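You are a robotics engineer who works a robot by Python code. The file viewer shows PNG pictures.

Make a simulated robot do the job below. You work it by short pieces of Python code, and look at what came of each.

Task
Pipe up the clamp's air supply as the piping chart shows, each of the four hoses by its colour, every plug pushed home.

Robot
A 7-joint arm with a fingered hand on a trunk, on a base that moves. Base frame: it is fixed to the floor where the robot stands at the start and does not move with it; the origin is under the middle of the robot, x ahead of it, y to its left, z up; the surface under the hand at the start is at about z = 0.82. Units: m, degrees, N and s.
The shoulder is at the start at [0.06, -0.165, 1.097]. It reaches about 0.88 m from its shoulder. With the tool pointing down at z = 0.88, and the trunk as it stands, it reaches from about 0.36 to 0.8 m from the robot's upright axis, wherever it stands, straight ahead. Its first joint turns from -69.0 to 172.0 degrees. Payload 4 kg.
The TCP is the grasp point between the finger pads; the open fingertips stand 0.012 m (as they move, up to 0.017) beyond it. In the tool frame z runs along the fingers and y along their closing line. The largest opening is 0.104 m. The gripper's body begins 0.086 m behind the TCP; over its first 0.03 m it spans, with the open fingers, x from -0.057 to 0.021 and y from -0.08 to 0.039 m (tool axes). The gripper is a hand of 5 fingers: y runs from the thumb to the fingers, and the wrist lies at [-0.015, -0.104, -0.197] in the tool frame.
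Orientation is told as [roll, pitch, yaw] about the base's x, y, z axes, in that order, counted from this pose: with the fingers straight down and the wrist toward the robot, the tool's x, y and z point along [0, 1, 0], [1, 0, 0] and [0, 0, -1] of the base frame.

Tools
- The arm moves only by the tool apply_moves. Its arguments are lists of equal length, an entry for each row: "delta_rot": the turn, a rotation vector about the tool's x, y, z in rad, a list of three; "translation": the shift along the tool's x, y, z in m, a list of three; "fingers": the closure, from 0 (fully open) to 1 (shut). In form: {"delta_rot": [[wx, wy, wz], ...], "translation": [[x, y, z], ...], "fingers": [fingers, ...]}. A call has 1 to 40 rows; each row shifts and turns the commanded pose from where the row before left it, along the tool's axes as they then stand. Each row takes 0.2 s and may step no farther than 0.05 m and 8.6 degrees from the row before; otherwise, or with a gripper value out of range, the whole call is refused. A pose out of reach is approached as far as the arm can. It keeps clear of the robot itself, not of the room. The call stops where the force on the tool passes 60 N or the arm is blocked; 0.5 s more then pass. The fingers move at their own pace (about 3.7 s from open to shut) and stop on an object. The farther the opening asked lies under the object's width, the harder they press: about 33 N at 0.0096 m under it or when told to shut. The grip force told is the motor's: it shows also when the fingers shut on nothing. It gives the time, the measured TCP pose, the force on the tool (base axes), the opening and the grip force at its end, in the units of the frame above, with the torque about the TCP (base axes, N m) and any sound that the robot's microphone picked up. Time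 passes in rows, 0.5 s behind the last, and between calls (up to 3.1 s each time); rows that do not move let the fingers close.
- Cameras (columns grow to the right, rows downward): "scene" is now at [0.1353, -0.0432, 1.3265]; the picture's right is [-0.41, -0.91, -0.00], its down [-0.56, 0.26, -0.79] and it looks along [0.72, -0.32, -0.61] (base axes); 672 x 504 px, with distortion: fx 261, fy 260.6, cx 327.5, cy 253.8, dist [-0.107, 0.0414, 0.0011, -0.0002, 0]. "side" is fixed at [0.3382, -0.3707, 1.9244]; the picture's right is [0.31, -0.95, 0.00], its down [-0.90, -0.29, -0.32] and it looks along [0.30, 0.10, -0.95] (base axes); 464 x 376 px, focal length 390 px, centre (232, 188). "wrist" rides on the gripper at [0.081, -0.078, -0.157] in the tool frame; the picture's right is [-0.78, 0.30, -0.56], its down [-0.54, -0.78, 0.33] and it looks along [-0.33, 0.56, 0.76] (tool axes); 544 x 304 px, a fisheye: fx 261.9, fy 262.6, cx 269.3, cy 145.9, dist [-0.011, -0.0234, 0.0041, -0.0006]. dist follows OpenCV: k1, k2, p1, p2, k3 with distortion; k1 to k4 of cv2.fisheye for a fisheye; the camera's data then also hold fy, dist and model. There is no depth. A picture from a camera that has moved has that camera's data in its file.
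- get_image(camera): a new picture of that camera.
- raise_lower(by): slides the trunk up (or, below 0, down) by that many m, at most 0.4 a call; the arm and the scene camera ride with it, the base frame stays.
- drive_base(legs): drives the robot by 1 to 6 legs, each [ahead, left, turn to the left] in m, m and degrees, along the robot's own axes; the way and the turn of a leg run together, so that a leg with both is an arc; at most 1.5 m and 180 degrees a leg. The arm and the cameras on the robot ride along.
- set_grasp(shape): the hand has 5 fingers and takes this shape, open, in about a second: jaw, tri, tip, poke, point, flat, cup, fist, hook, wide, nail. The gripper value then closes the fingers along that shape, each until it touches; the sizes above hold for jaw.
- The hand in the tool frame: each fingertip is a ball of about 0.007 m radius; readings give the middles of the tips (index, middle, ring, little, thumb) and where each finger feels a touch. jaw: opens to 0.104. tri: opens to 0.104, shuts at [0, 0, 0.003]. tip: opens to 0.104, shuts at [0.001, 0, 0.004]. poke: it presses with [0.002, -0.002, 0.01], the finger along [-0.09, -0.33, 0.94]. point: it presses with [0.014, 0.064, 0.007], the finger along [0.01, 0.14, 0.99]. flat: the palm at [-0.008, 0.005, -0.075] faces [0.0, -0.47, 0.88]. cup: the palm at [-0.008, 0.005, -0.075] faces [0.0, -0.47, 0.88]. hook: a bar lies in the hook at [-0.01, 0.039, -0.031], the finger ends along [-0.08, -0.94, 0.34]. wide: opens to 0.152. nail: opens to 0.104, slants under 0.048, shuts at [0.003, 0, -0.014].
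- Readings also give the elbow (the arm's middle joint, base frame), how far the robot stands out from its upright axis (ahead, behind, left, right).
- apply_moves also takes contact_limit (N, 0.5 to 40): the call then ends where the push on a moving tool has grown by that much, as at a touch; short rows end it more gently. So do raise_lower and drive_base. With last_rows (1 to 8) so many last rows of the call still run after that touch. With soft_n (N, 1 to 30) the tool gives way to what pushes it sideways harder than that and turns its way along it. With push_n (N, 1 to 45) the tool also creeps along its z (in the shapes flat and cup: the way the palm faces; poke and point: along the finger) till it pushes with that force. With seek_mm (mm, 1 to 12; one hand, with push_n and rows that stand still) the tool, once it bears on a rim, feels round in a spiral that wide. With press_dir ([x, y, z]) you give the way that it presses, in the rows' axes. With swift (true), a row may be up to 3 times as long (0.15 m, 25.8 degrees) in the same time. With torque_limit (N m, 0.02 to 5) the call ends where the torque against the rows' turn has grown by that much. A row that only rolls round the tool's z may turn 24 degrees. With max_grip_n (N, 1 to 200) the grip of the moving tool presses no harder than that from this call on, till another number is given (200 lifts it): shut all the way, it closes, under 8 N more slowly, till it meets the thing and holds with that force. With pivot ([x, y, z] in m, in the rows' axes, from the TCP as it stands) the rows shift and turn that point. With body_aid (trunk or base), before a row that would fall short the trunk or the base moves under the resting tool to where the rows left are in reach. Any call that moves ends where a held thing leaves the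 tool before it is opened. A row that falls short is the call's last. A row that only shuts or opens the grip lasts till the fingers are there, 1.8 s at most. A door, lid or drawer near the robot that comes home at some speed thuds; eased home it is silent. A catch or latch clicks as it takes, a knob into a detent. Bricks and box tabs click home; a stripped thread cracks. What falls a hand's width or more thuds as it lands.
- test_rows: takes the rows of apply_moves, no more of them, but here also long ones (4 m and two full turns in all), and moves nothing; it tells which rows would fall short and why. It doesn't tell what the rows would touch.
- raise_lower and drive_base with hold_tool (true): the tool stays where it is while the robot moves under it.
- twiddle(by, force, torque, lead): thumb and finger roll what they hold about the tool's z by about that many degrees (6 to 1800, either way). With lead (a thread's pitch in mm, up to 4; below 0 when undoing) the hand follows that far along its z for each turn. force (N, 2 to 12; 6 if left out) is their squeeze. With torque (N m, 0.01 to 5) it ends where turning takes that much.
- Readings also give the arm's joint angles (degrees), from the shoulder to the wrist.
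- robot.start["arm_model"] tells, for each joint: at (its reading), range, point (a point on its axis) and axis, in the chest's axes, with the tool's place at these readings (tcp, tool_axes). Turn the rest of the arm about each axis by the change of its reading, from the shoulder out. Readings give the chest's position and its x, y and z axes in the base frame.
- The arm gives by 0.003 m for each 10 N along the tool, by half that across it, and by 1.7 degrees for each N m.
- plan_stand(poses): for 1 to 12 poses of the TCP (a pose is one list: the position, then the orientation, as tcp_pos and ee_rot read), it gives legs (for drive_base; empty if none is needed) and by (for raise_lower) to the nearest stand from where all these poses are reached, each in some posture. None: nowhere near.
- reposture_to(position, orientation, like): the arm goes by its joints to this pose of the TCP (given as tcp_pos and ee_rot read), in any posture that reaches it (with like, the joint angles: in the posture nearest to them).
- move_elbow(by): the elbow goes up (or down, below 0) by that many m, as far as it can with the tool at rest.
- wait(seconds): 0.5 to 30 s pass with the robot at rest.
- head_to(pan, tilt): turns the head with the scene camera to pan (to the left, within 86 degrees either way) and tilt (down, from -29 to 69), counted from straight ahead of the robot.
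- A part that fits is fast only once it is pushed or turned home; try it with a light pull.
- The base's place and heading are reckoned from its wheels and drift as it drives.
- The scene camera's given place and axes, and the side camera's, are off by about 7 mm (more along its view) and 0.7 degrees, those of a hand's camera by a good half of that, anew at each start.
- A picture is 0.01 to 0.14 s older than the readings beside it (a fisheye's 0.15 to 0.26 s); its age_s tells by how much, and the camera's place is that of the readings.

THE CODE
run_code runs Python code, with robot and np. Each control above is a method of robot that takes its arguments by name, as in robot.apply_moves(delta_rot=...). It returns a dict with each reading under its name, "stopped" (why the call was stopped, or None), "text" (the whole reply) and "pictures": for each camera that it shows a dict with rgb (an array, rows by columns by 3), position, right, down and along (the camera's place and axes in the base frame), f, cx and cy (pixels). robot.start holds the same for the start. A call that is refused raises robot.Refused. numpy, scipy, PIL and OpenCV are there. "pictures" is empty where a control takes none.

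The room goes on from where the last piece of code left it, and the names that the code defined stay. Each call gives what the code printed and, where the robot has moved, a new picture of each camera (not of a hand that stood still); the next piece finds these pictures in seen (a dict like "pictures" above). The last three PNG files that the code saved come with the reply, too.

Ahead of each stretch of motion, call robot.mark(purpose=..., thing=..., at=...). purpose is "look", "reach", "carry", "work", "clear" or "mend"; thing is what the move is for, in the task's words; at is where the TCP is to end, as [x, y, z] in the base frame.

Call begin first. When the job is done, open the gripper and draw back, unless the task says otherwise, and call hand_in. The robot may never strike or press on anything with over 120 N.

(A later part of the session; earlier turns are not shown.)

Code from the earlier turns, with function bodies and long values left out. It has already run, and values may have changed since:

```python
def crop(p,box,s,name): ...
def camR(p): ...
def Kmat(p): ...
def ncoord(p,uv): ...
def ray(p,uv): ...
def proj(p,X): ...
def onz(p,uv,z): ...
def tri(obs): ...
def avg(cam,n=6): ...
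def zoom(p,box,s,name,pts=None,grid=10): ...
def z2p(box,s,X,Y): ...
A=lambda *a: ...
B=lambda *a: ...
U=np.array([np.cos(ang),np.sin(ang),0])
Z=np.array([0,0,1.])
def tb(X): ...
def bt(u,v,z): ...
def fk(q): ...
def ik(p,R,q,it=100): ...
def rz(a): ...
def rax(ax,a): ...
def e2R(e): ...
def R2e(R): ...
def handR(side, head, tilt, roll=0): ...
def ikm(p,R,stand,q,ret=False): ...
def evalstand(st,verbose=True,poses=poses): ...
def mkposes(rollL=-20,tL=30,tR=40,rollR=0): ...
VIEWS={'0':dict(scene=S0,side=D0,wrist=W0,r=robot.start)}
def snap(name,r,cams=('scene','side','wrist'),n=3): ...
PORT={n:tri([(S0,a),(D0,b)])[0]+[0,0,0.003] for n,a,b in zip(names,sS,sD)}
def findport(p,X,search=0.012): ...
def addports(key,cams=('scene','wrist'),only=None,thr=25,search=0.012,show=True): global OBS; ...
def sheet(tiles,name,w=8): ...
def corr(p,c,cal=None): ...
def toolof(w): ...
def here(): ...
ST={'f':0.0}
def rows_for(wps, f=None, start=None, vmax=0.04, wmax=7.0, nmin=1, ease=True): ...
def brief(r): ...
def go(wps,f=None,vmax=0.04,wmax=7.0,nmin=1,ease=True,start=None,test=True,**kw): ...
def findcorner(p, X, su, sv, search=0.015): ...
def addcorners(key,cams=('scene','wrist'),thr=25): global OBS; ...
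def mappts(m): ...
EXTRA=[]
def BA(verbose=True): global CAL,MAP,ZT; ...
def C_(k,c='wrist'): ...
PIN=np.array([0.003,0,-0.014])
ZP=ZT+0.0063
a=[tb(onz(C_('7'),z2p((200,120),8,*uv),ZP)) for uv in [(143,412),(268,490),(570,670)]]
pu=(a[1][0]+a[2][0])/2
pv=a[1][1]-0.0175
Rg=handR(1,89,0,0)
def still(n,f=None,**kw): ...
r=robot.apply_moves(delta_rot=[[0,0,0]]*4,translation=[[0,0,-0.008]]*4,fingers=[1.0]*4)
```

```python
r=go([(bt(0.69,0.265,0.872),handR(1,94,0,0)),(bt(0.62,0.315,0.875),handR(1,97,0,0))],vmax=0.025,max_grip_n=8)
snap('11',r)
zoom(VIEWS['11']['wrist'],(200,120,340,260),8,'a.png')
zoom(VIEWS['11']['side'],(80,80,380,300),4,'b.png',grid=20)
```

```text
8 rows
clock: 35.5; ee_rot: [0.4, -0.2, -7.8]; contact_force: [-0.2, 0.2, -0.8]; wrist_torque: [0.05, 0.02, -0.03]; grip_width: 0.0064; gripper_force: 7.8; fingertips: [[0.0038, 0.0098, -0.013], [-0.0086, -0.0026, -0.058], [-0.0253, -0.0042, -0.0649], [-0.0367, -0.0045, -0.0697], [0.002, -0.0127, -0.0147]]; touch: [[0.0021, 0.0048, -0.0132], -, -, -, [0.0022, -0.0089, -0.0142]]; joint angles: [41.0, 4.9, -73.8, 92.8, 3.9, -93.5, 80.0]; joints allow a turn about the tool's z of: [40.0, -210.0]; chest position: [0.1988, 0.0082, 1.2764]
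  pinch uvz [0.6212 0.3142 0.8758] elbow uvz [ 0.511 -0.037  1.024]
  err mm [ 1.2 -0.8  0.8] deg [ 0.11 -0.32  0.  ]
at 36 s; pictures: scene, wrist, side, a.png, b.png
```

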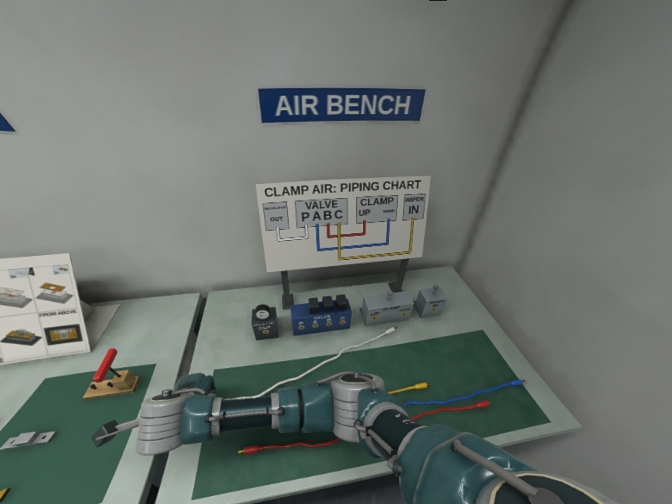

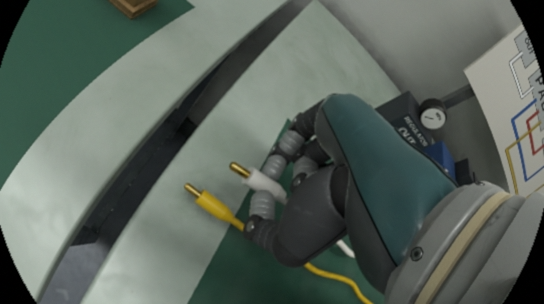

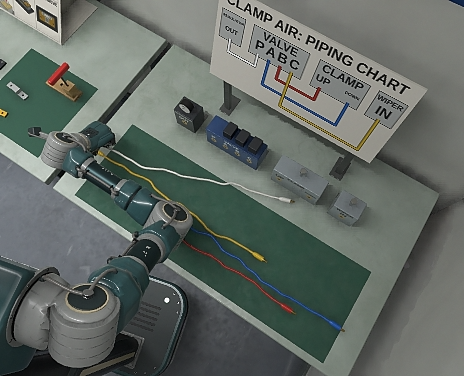

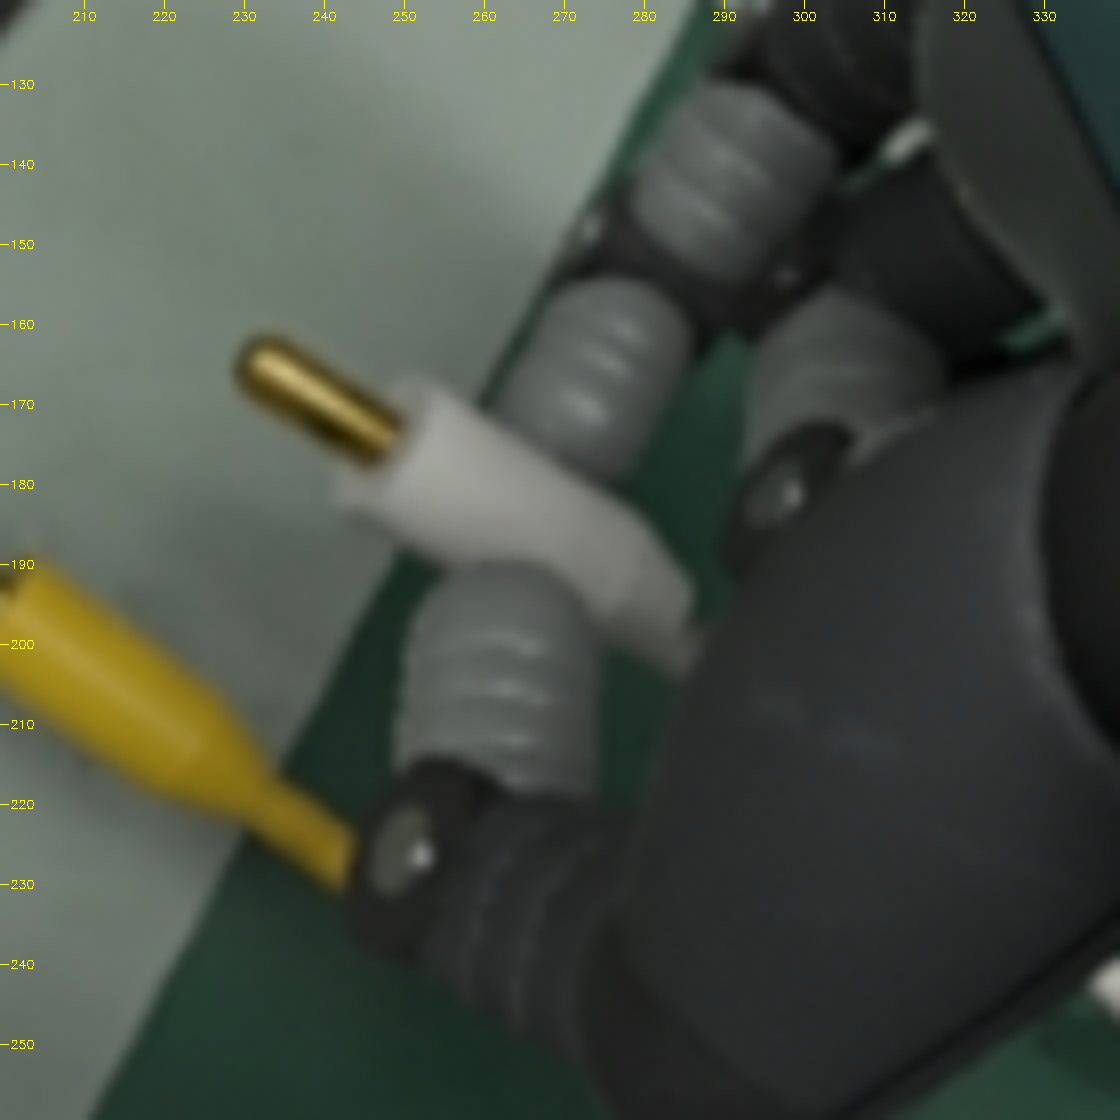

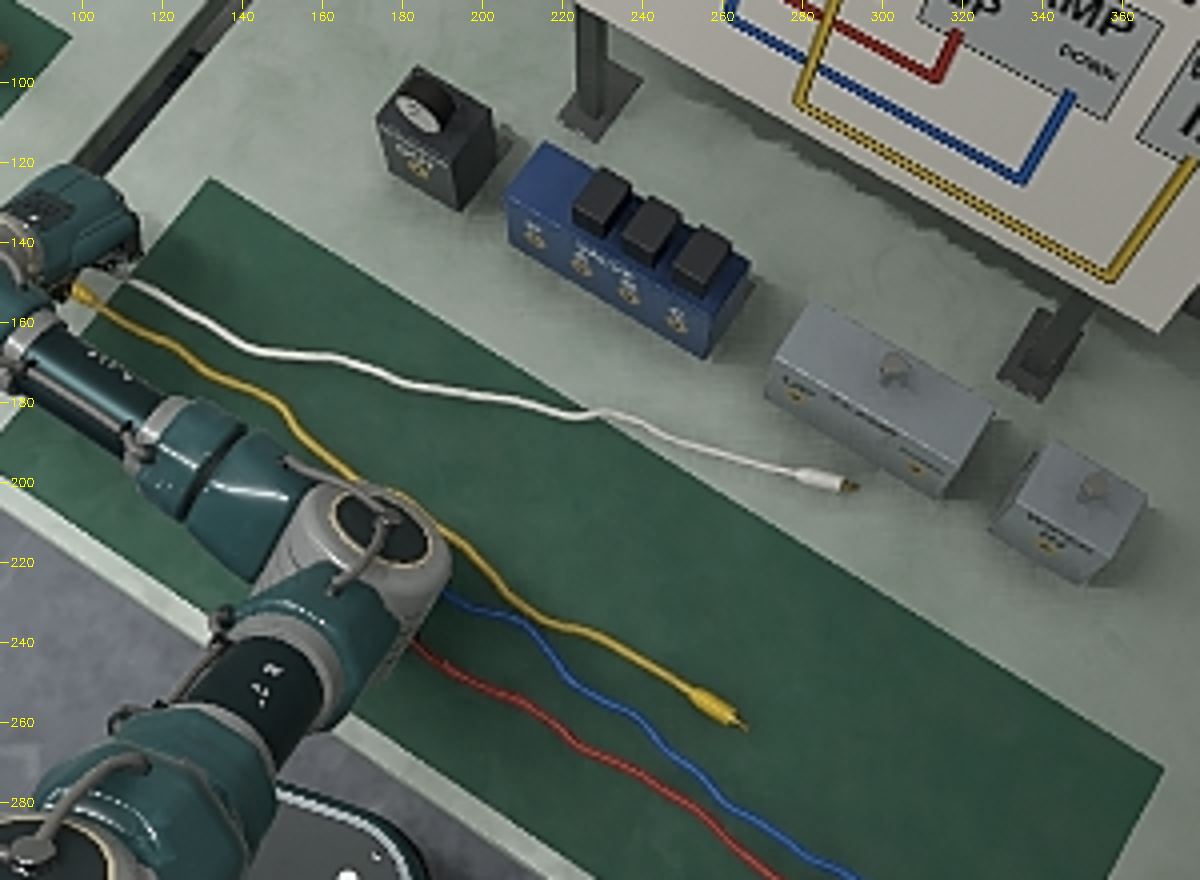

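```python
for uv in [(858,487),(840,484),(797,474)]:print(tb(onz(C_('11','side'),z2p((80,80),4,*uv),ZP)))
Ri=handR(1,0,0,-20)
r=go([(bt(0.68,0.27,0.895),handR(1,55,0,-8)),(bt(0.725,0.19,0.88),handR(1,15,0,-17)),(bt(0.755,0.154,0.862),Ri)],vmax=0.025,wmax=6)
snap('12',r)
zoom(VIEWS['12']['wrist'],(150,80,340,260),6,'a.png')
zoom(VIEWS['12']['side'],(80,60,380,300),4,'b.png',grid=20)
zoom(VIEWS['12']['scene'],(210,290,320,400),10,'c.png')
```

```text
[ 0.7961 -0.2519  0.8265]
[ 0.7908 -0.2397  0.8265]
[ 0.7802 -0.2093  0.8265]
17 rows
clock: 39.4; ee_rot: [-0.4, 20.0, -104.8]; contact_force: [-0.2, -0.5, 0.2]; wrist_torque: [0.03, -0.02, -0.01]; grip_width: 0.0064; gripper_force: 8.7; fingertips: [[0.0038, 0.0098, -0.013], [-0.0086, -0.0026, -0.058], [-0.0253, -0.0042, -0.0649], [-0.0367, -0.0045, -0.0697], [0.002, -0.0127, -0.0147]]; touch: [[0.0032, 0.0048, -0.0133], -, -, -, [0.0028, -0.0078, -0.0134]]; joint angles: [45.9, 10.5, -50.1, 69.9, 29.4, -109.9, 142.7]; joints allow a turn about the tool's z of: [50.0, -360.0]; chest position: [0.1996, 0.0069, 1.2774]
  pinch uvz [0.755  0.1527 0.8597] elbow uvz [ 0.542 -0.067  1.052]
  err mm [-0.  -1.3 -2.3] deg [-0.    0.49  0.28]
at 40 s; pictures: scene, wrist, side, a.png, b.png, c.png
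```

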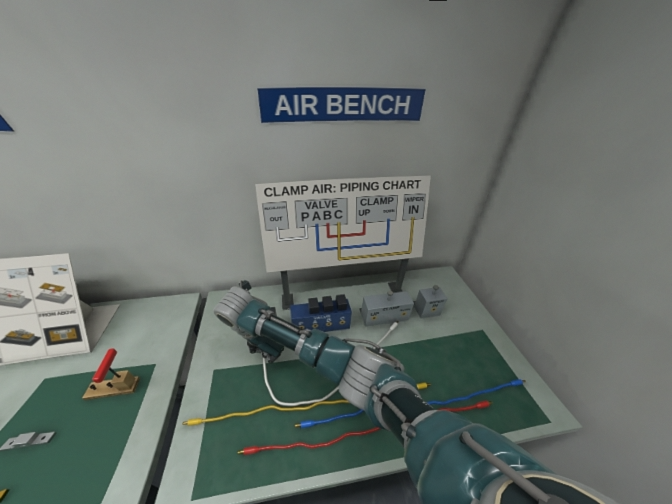

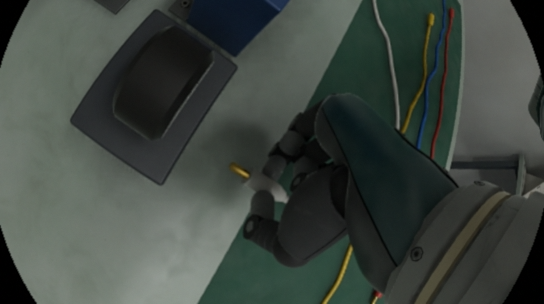

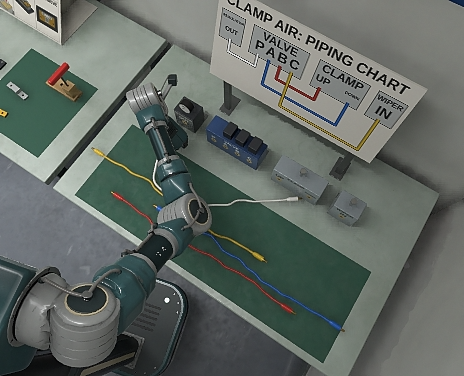

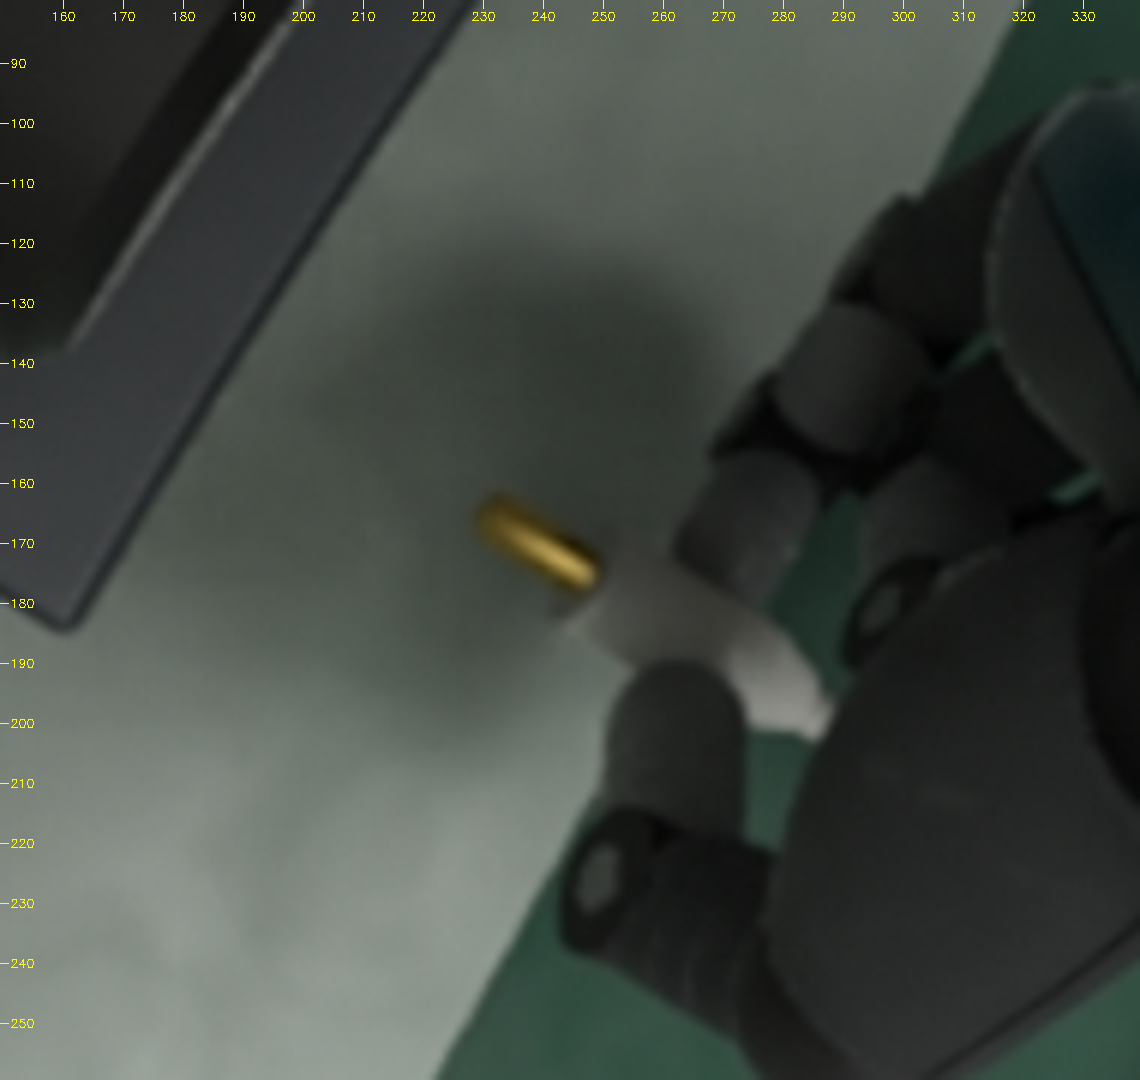

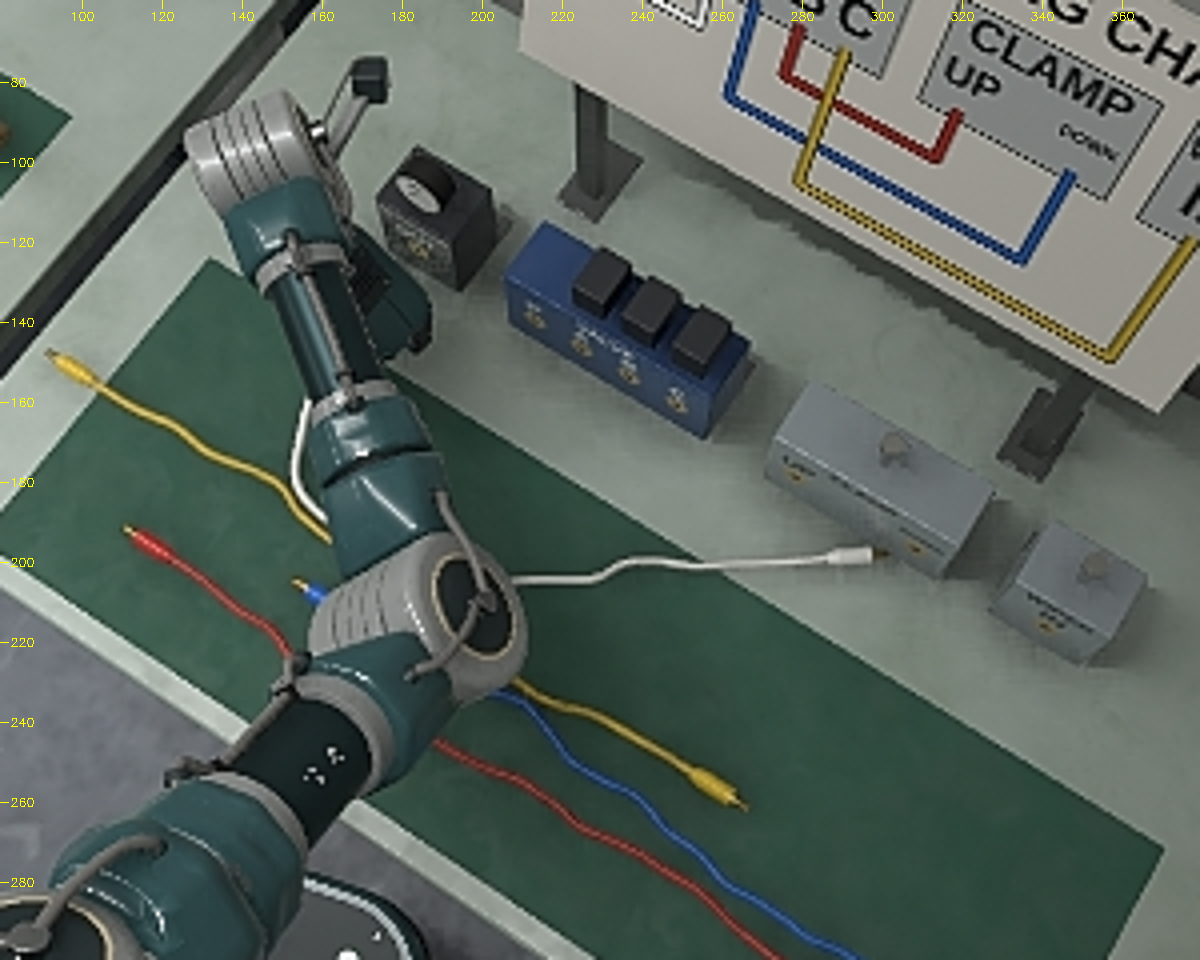

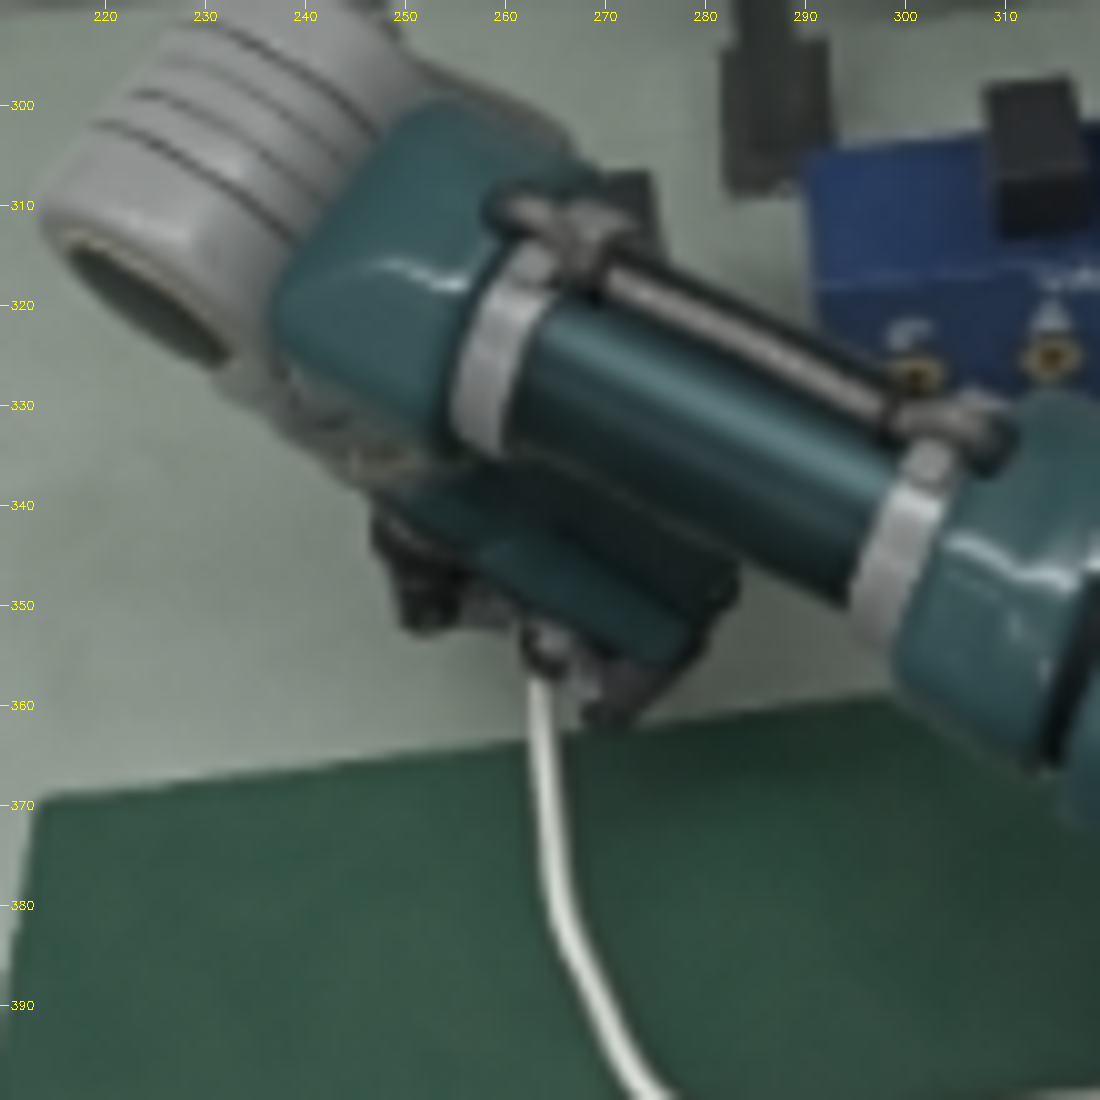

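```python
zoom(VIEWS['12']['wrist'],(60,0,300,200),6,'a.png',grid=20)
def intool(k,uv,z=-0.0135):
    p,R=toolof(VIEWS[k]['wrist']);o,d=ray(C_(k),uv);o=R.T@(o-p);d=R.T@d;return o+d*(z-o[2])/d[2]
# centre of the rounded tip, and root of the stem
print(intool('9',z2p((200,120),8,266,362),-0.0134),intool('9',z2p((200,120),8,385,436),-0.0134))
print(intool('11',z2p((200,120),8,264,366)),intool('11',z2p((200,120),8,381,440)))
print(intool('12',z2p((150,80),6,498,517)),intool('12',z2p((150,80),6,586,573)))
print(tb(C_('12')['position']))
```

```text
[ 0.0308 -0.0017 -0.0134] [ 0.0188 -0.0017 -0.0134]
[ 0.0308 -0.0022 -0.0135] [ 0.019  -0.0022 -0.0135]
[ 0.0307 -0.0025 -0.0135] [ 0.0189 -0.0025 -0.0135]
[0.828  0.1774 1.0224]
at 40 s; pictures: a.png
```

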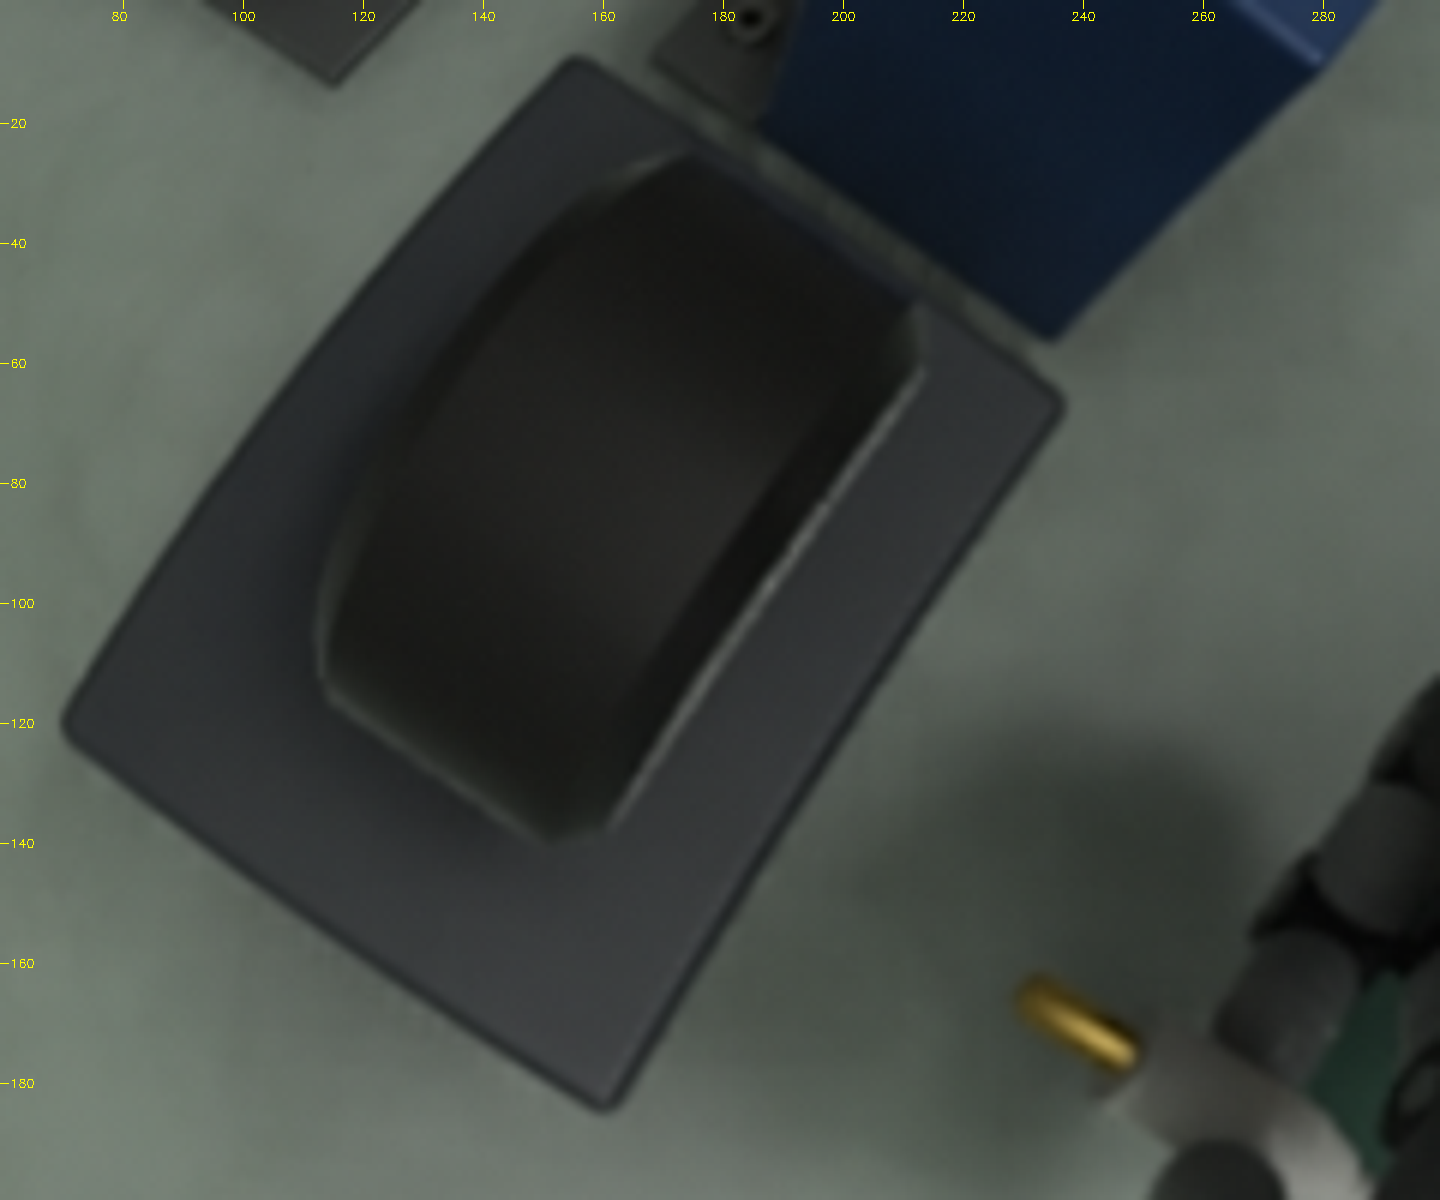

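```python
for z in [0.903,0.906,0.909]:
    print(z,[tb(onz(C_('12'),z2p((60,0),6,*uv),z))[:2] for uv in [(611,1120),(1072,402),(573,48),(54,727)]])
print(tb(onz(C_('12'),z2p((60,0),6,1051,346),ZT)),tb(onz(C_('12'),z2p((60,0),6,1324,72),0.906)))
p,R=here();print('tip',tb(p+R@np.array([0.0335,-0.0025,-0.0135])),tb(PORT['OUT']))
```

```text
0.903 [array([0.8187, 0.1867]), array([0.8187, 0.1182]), array([0.8728, 0.118 ]), array([0.8725, 0.1866])]
0.906 [array([0.819 , 0.1865]), array([0.819 , 0.1196]), array([0.8717, 0.1194]), array([0.8714, 0.1864])]
0.909 [array([0.8192, 0.1862]), array([0.8192, 0.1211]), array([0.8705, 0.1209]), array([0.8703, 0.1862])]
[0.8195 0.0719 0.8202] [0.8188 0.0747 0.906 ]
tip [0.7855 0.1554 0.8598] [0.8193 0.1538 0.8597]
at 40 s; pictures: none, as the robot has not moved
```

```python
TIP=np.array([0.0335,-0.0025,-0.0135])
def tipat(X,R): return (X-R@TIP+R@PIN,R)
def tipnow():
    p,R=here();t=tb(p+R@TIP);print('  tip',t);return t
robot.mark(purpose='work',thing='white plug into regulator OUT',at=(bt(0.833,0.153,0.8595)-Ri@TIP).tolist())
r=go([tipat(bt(0.812,0.153,0.8595),Ri)],vmax=0.01,max_grip_n=12);t=tipnow()
r=go([tipat(bt(0.816,0.153,0.8595),Ri),tipat(bt(0.834,0.153,0.8595),Ri)],vmax=0.0025,ease=False,contact_limit=3);tipnow()
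snap('13',r)
zoom(VIEWS['13']['wrist'],(200,120,340,260),8,'a.png')
zoom(VIEWS['13']['side'],(120,60,240,180),9,'b.png')
zoom(VIEWS['13']['scene'],(210,290,320,400),10,'c.png')
```

```text
3 rows
clock: 40.5; ee_rot: [-0.1, 20.0, -104.8]; contact_force: [-0.3, 0.6, -0.4]; wrist_torque: [0.02, 0.0, -0.01]; grip_width: 0.0065; gripper_force: 12.1; fingertips: [[0.004, 0.0088, -0.0139], [-0.0086, -0.0026, -0.058], [-0.0253, -0.0042, -0.0649], [-0.0367, -0.0045, -0.0697], [0.0021, -0.0132, -0.0153]]; touch: [[0.0044, 0.0054, -0.0135], -, -, -, [0.0026, -0.008, -0.0153]]; joint angles: [48.9, 9.0, -49.6, 62.4, 28.8, -106.7, 139.6]; joints allow a turn about the tool's z of: [60.0, -140.0]; chest position: [0.2001, 0.007, 1.2773]
  pinch uvz [0.7831 0.1515 0.8592] elbow uvz [ 0.553 -0.054  1.064]
  err mm [1.6 1.1 0.1] deg [-0.14  0.13 -0.14]
  tip [0.8136 0.154  0.8595]
9 rows
clock: 42.3; ee_rot: [0.0, 20.0, -104.8]; contact_force: [-1.5, 0.4, -0.2]; wrist_torque: [0.01, -0.05, -0.03]; grip_width: 0.0066; gripper_force: 12.1; fingertips: [[0.004, 0.0088, -0.0139], [-0.0086, -0.0026, -0.058], [-0.0253, -0.0042, -0.0649], [-0.0367, -0.0045, -0.0697], [0.0021, -0.0132, -0.0153]]; touch: [[0.0045, 0.0047, -0.0135], -, -, -, [0.0022, -0.0062, -0.0151]]; joint angles: [49.7, 8.5, -49.5, 60.4, 28.6, -105.8, 138.6]; joints allow a turn about the tool's z of: [50.0, -140.0]; chest position: [0.1993, 0.0069, 1.2773]; stopped in row 6: the force on the tool changed by as much as was asked; the commanded pose now lies on the row's line, as far along as the tool got
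  pinch uvz [0.7892 0.1516 0.8592] elbow uvz [ 0.551 -0.055  1.068]
  err mm [-14.3   1.1   0.1] deg [-0.08  0.06 -0.23]
  tip [0.8197 0.154  0.8596]
at 42 s; pictures: scene, wrist, side, a.png, b.png, c.png
```

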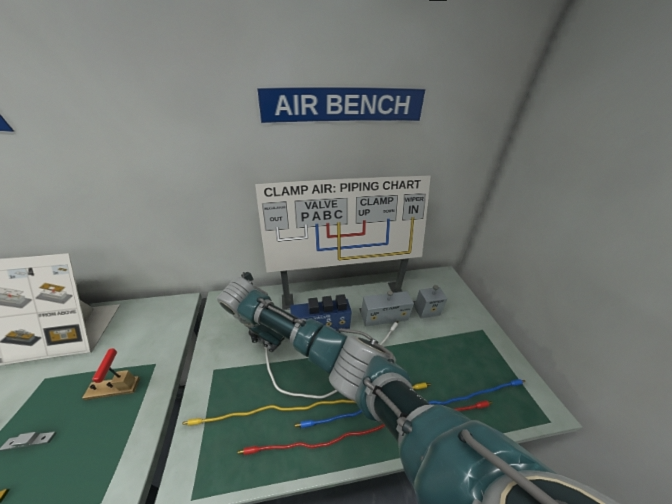

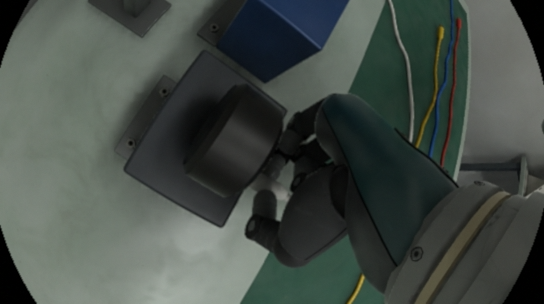

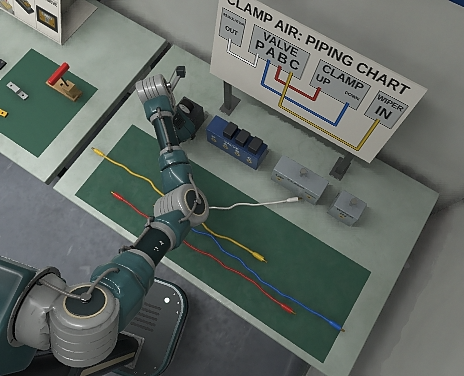

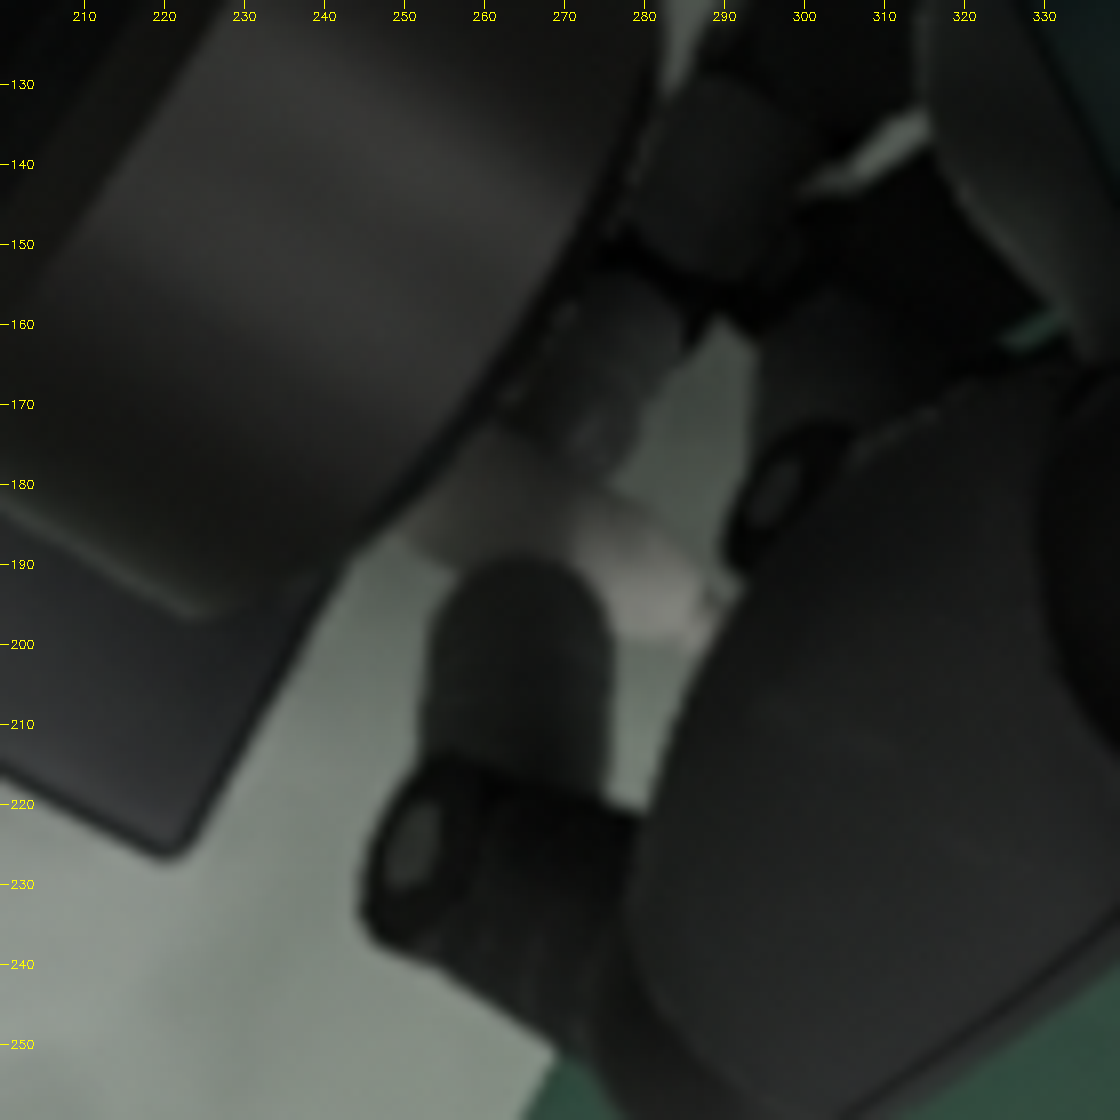

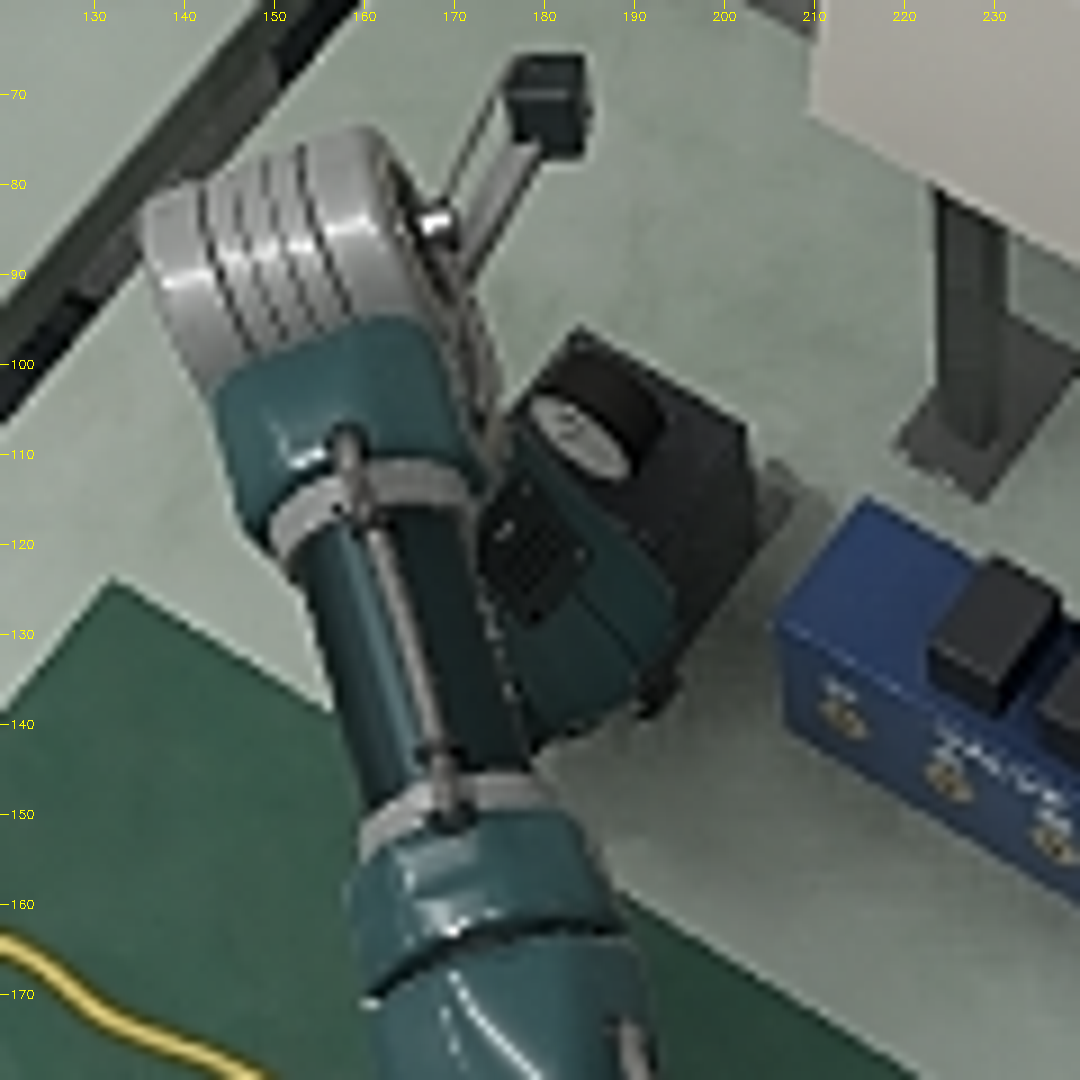

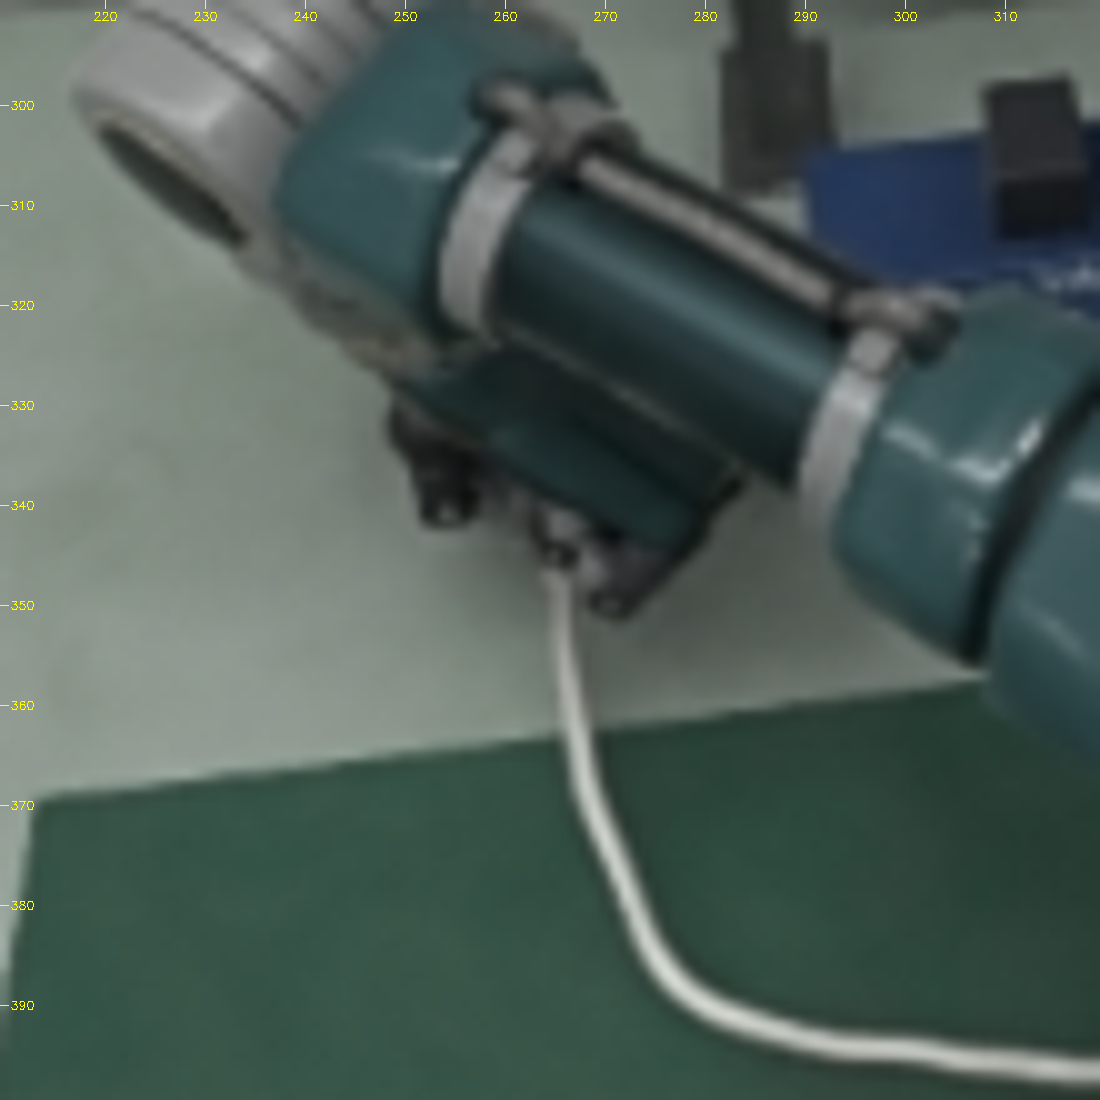

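```python
r=still(10,push_n=6,seek_mm=3,press_dir=[1,0,0],max_grip_n=16);tipnow()
snap('14',r)
zoom(VIEWS['14']['wrist'],(200,120,340,260),8,'a.png')
zoom(VIEWS['14']['scene'],(210,290,320,400),10,'c.png')
```

```text
clock: 59.5; ee_rot: [1.2, 19.8, -104.3]; contact_force: [-6.4, 3.1, -1.1]; mean force: [-3.5, 1.32, -0.3]; wrist_torque: [-0.03, -0.11, -0.07]; grip_width: 0.0063; gripper_force: 15.6; fingertips: [[0.004, 0.0088, -0.0139], [-0.0086, -0.0026, -0.058], [-0.0253, -0.0042, -0.0649], [-0.0367, -0.0045, -0.0697], [0.0018, -0.0125, -0.0152]]; touch: [[0.0024, 0.0055, -0.0119], -, -, -, [0.0021, -0.0062, -0.014]]; joint angles: [50.1, 7.9, -48.3, 58.8, 26.7, -104.9, 137.0]; joints allow a turn about the tool's z of: [40.0, -130.0]; the tool went since the first touch: [0.0053, -0.0029, 0.0012]; chest position: [0.1986, 0.0081, 1.278]
  pinch uvz [0.799  0.1494 0.8617] elbow uvz [ 0.556 -0.045  1.07 ]
  tip [0.8294 0.1519 0.8626]
at 60 s; pictures: scene, wrist, side, a.png, c.png
```

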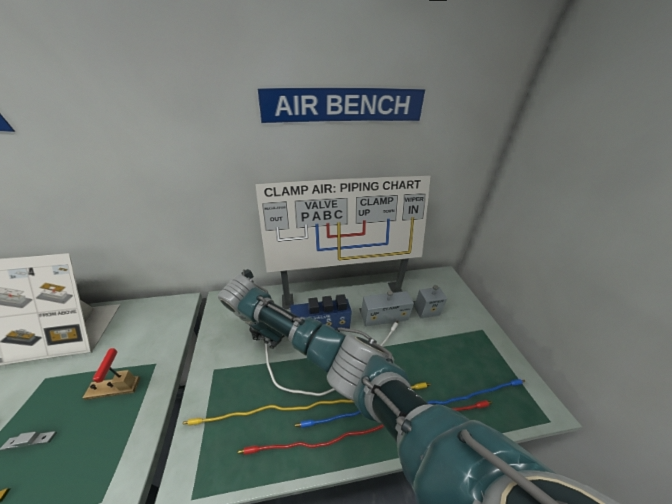

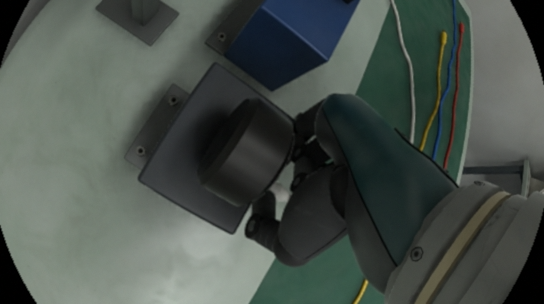

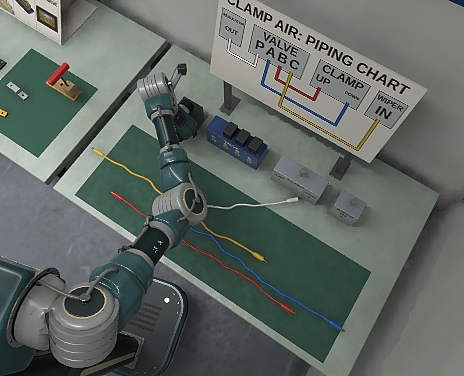

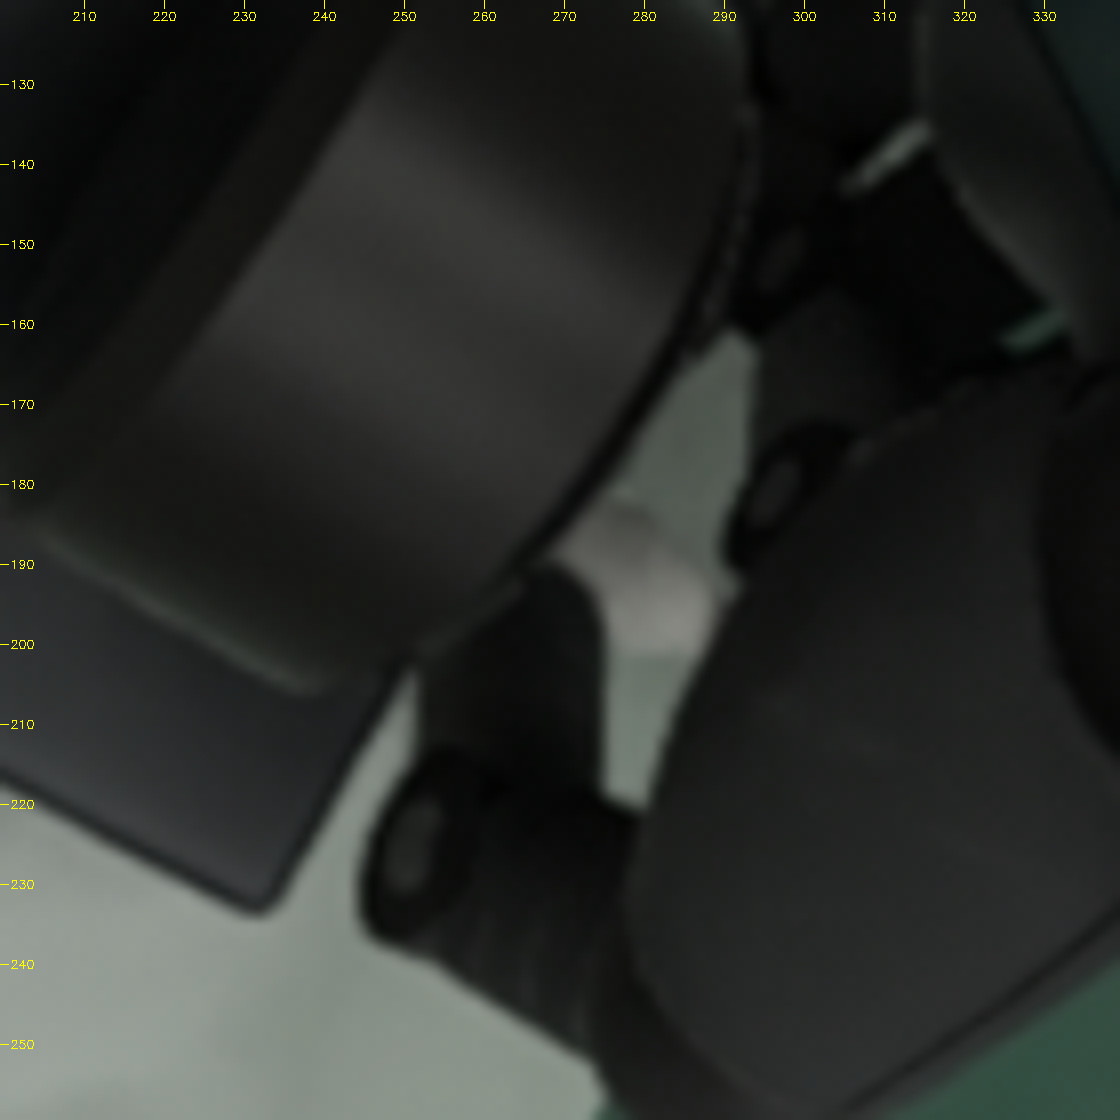

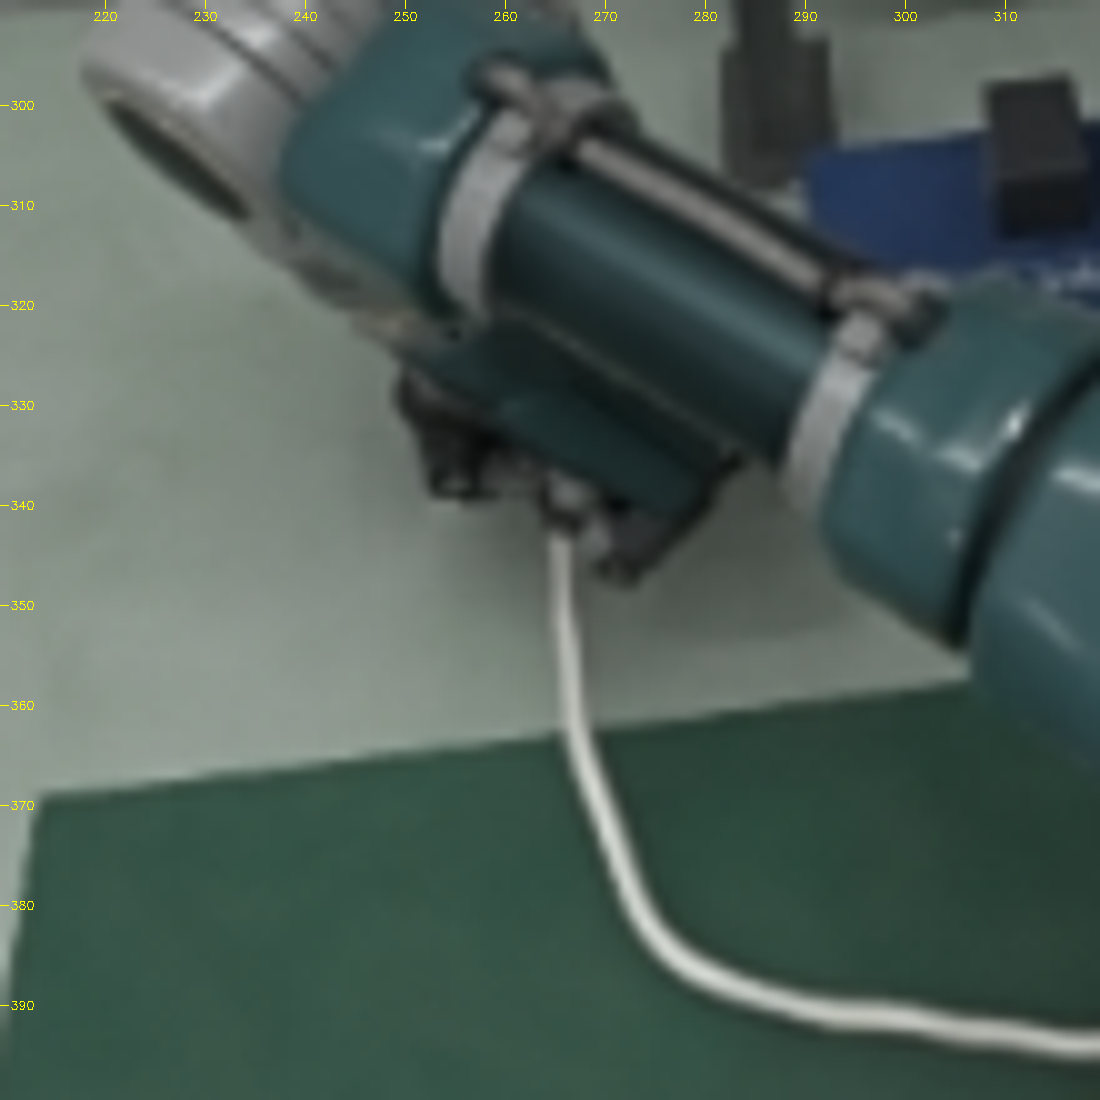

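```python
r=still(8,push_n=14,press_dir=[1,0,0],max_grip_n=22);tipnow()
snap('15',r)
zoom(VIEWS['15']['wrist'],(200,120,340,260),8,'a.png')
```

```text
clock: 61.3; ee_rot: [1.2, 19.8, -104.3]; contact_force: [-12.2, 3.3, -1.0]; mean force: [-11.34, 3.36, -0.03]; wrist_torque: [-0.05, -0.13, -0.07]; grip_width: 0.0058; gripper_force: 21.7; fingertips: [[0.0036, 0.0107, -0.0126], [-0.0086, -0.0026, -0.058], [-0.0253, -0.0042, -0.0649], [-0.0367, -0.0045, -0.0697], [0.0013, -0.0122, -0.0155]]; touch: [[0.0033, 0.0046, -0.0125], -, -, -, [0.002, -0.0065, -0.0139]]; joint angles: [50.4, 7.6, -48.3, 57.6, 26.7, -104.4, 136.7]; joints allow a turn about the tool's z of: [40.0, -130.0]; chest position: [0.1981, 0.0078, 1.2766]
  pinch uvz [0.7991 0.1496 0.8599] elbow uvz [ 0.557 -0.047  1.068]
  tip [0.8296 0.1522 0.8608]
at 61 s; pictures: scene, wrist, side, a.png
```

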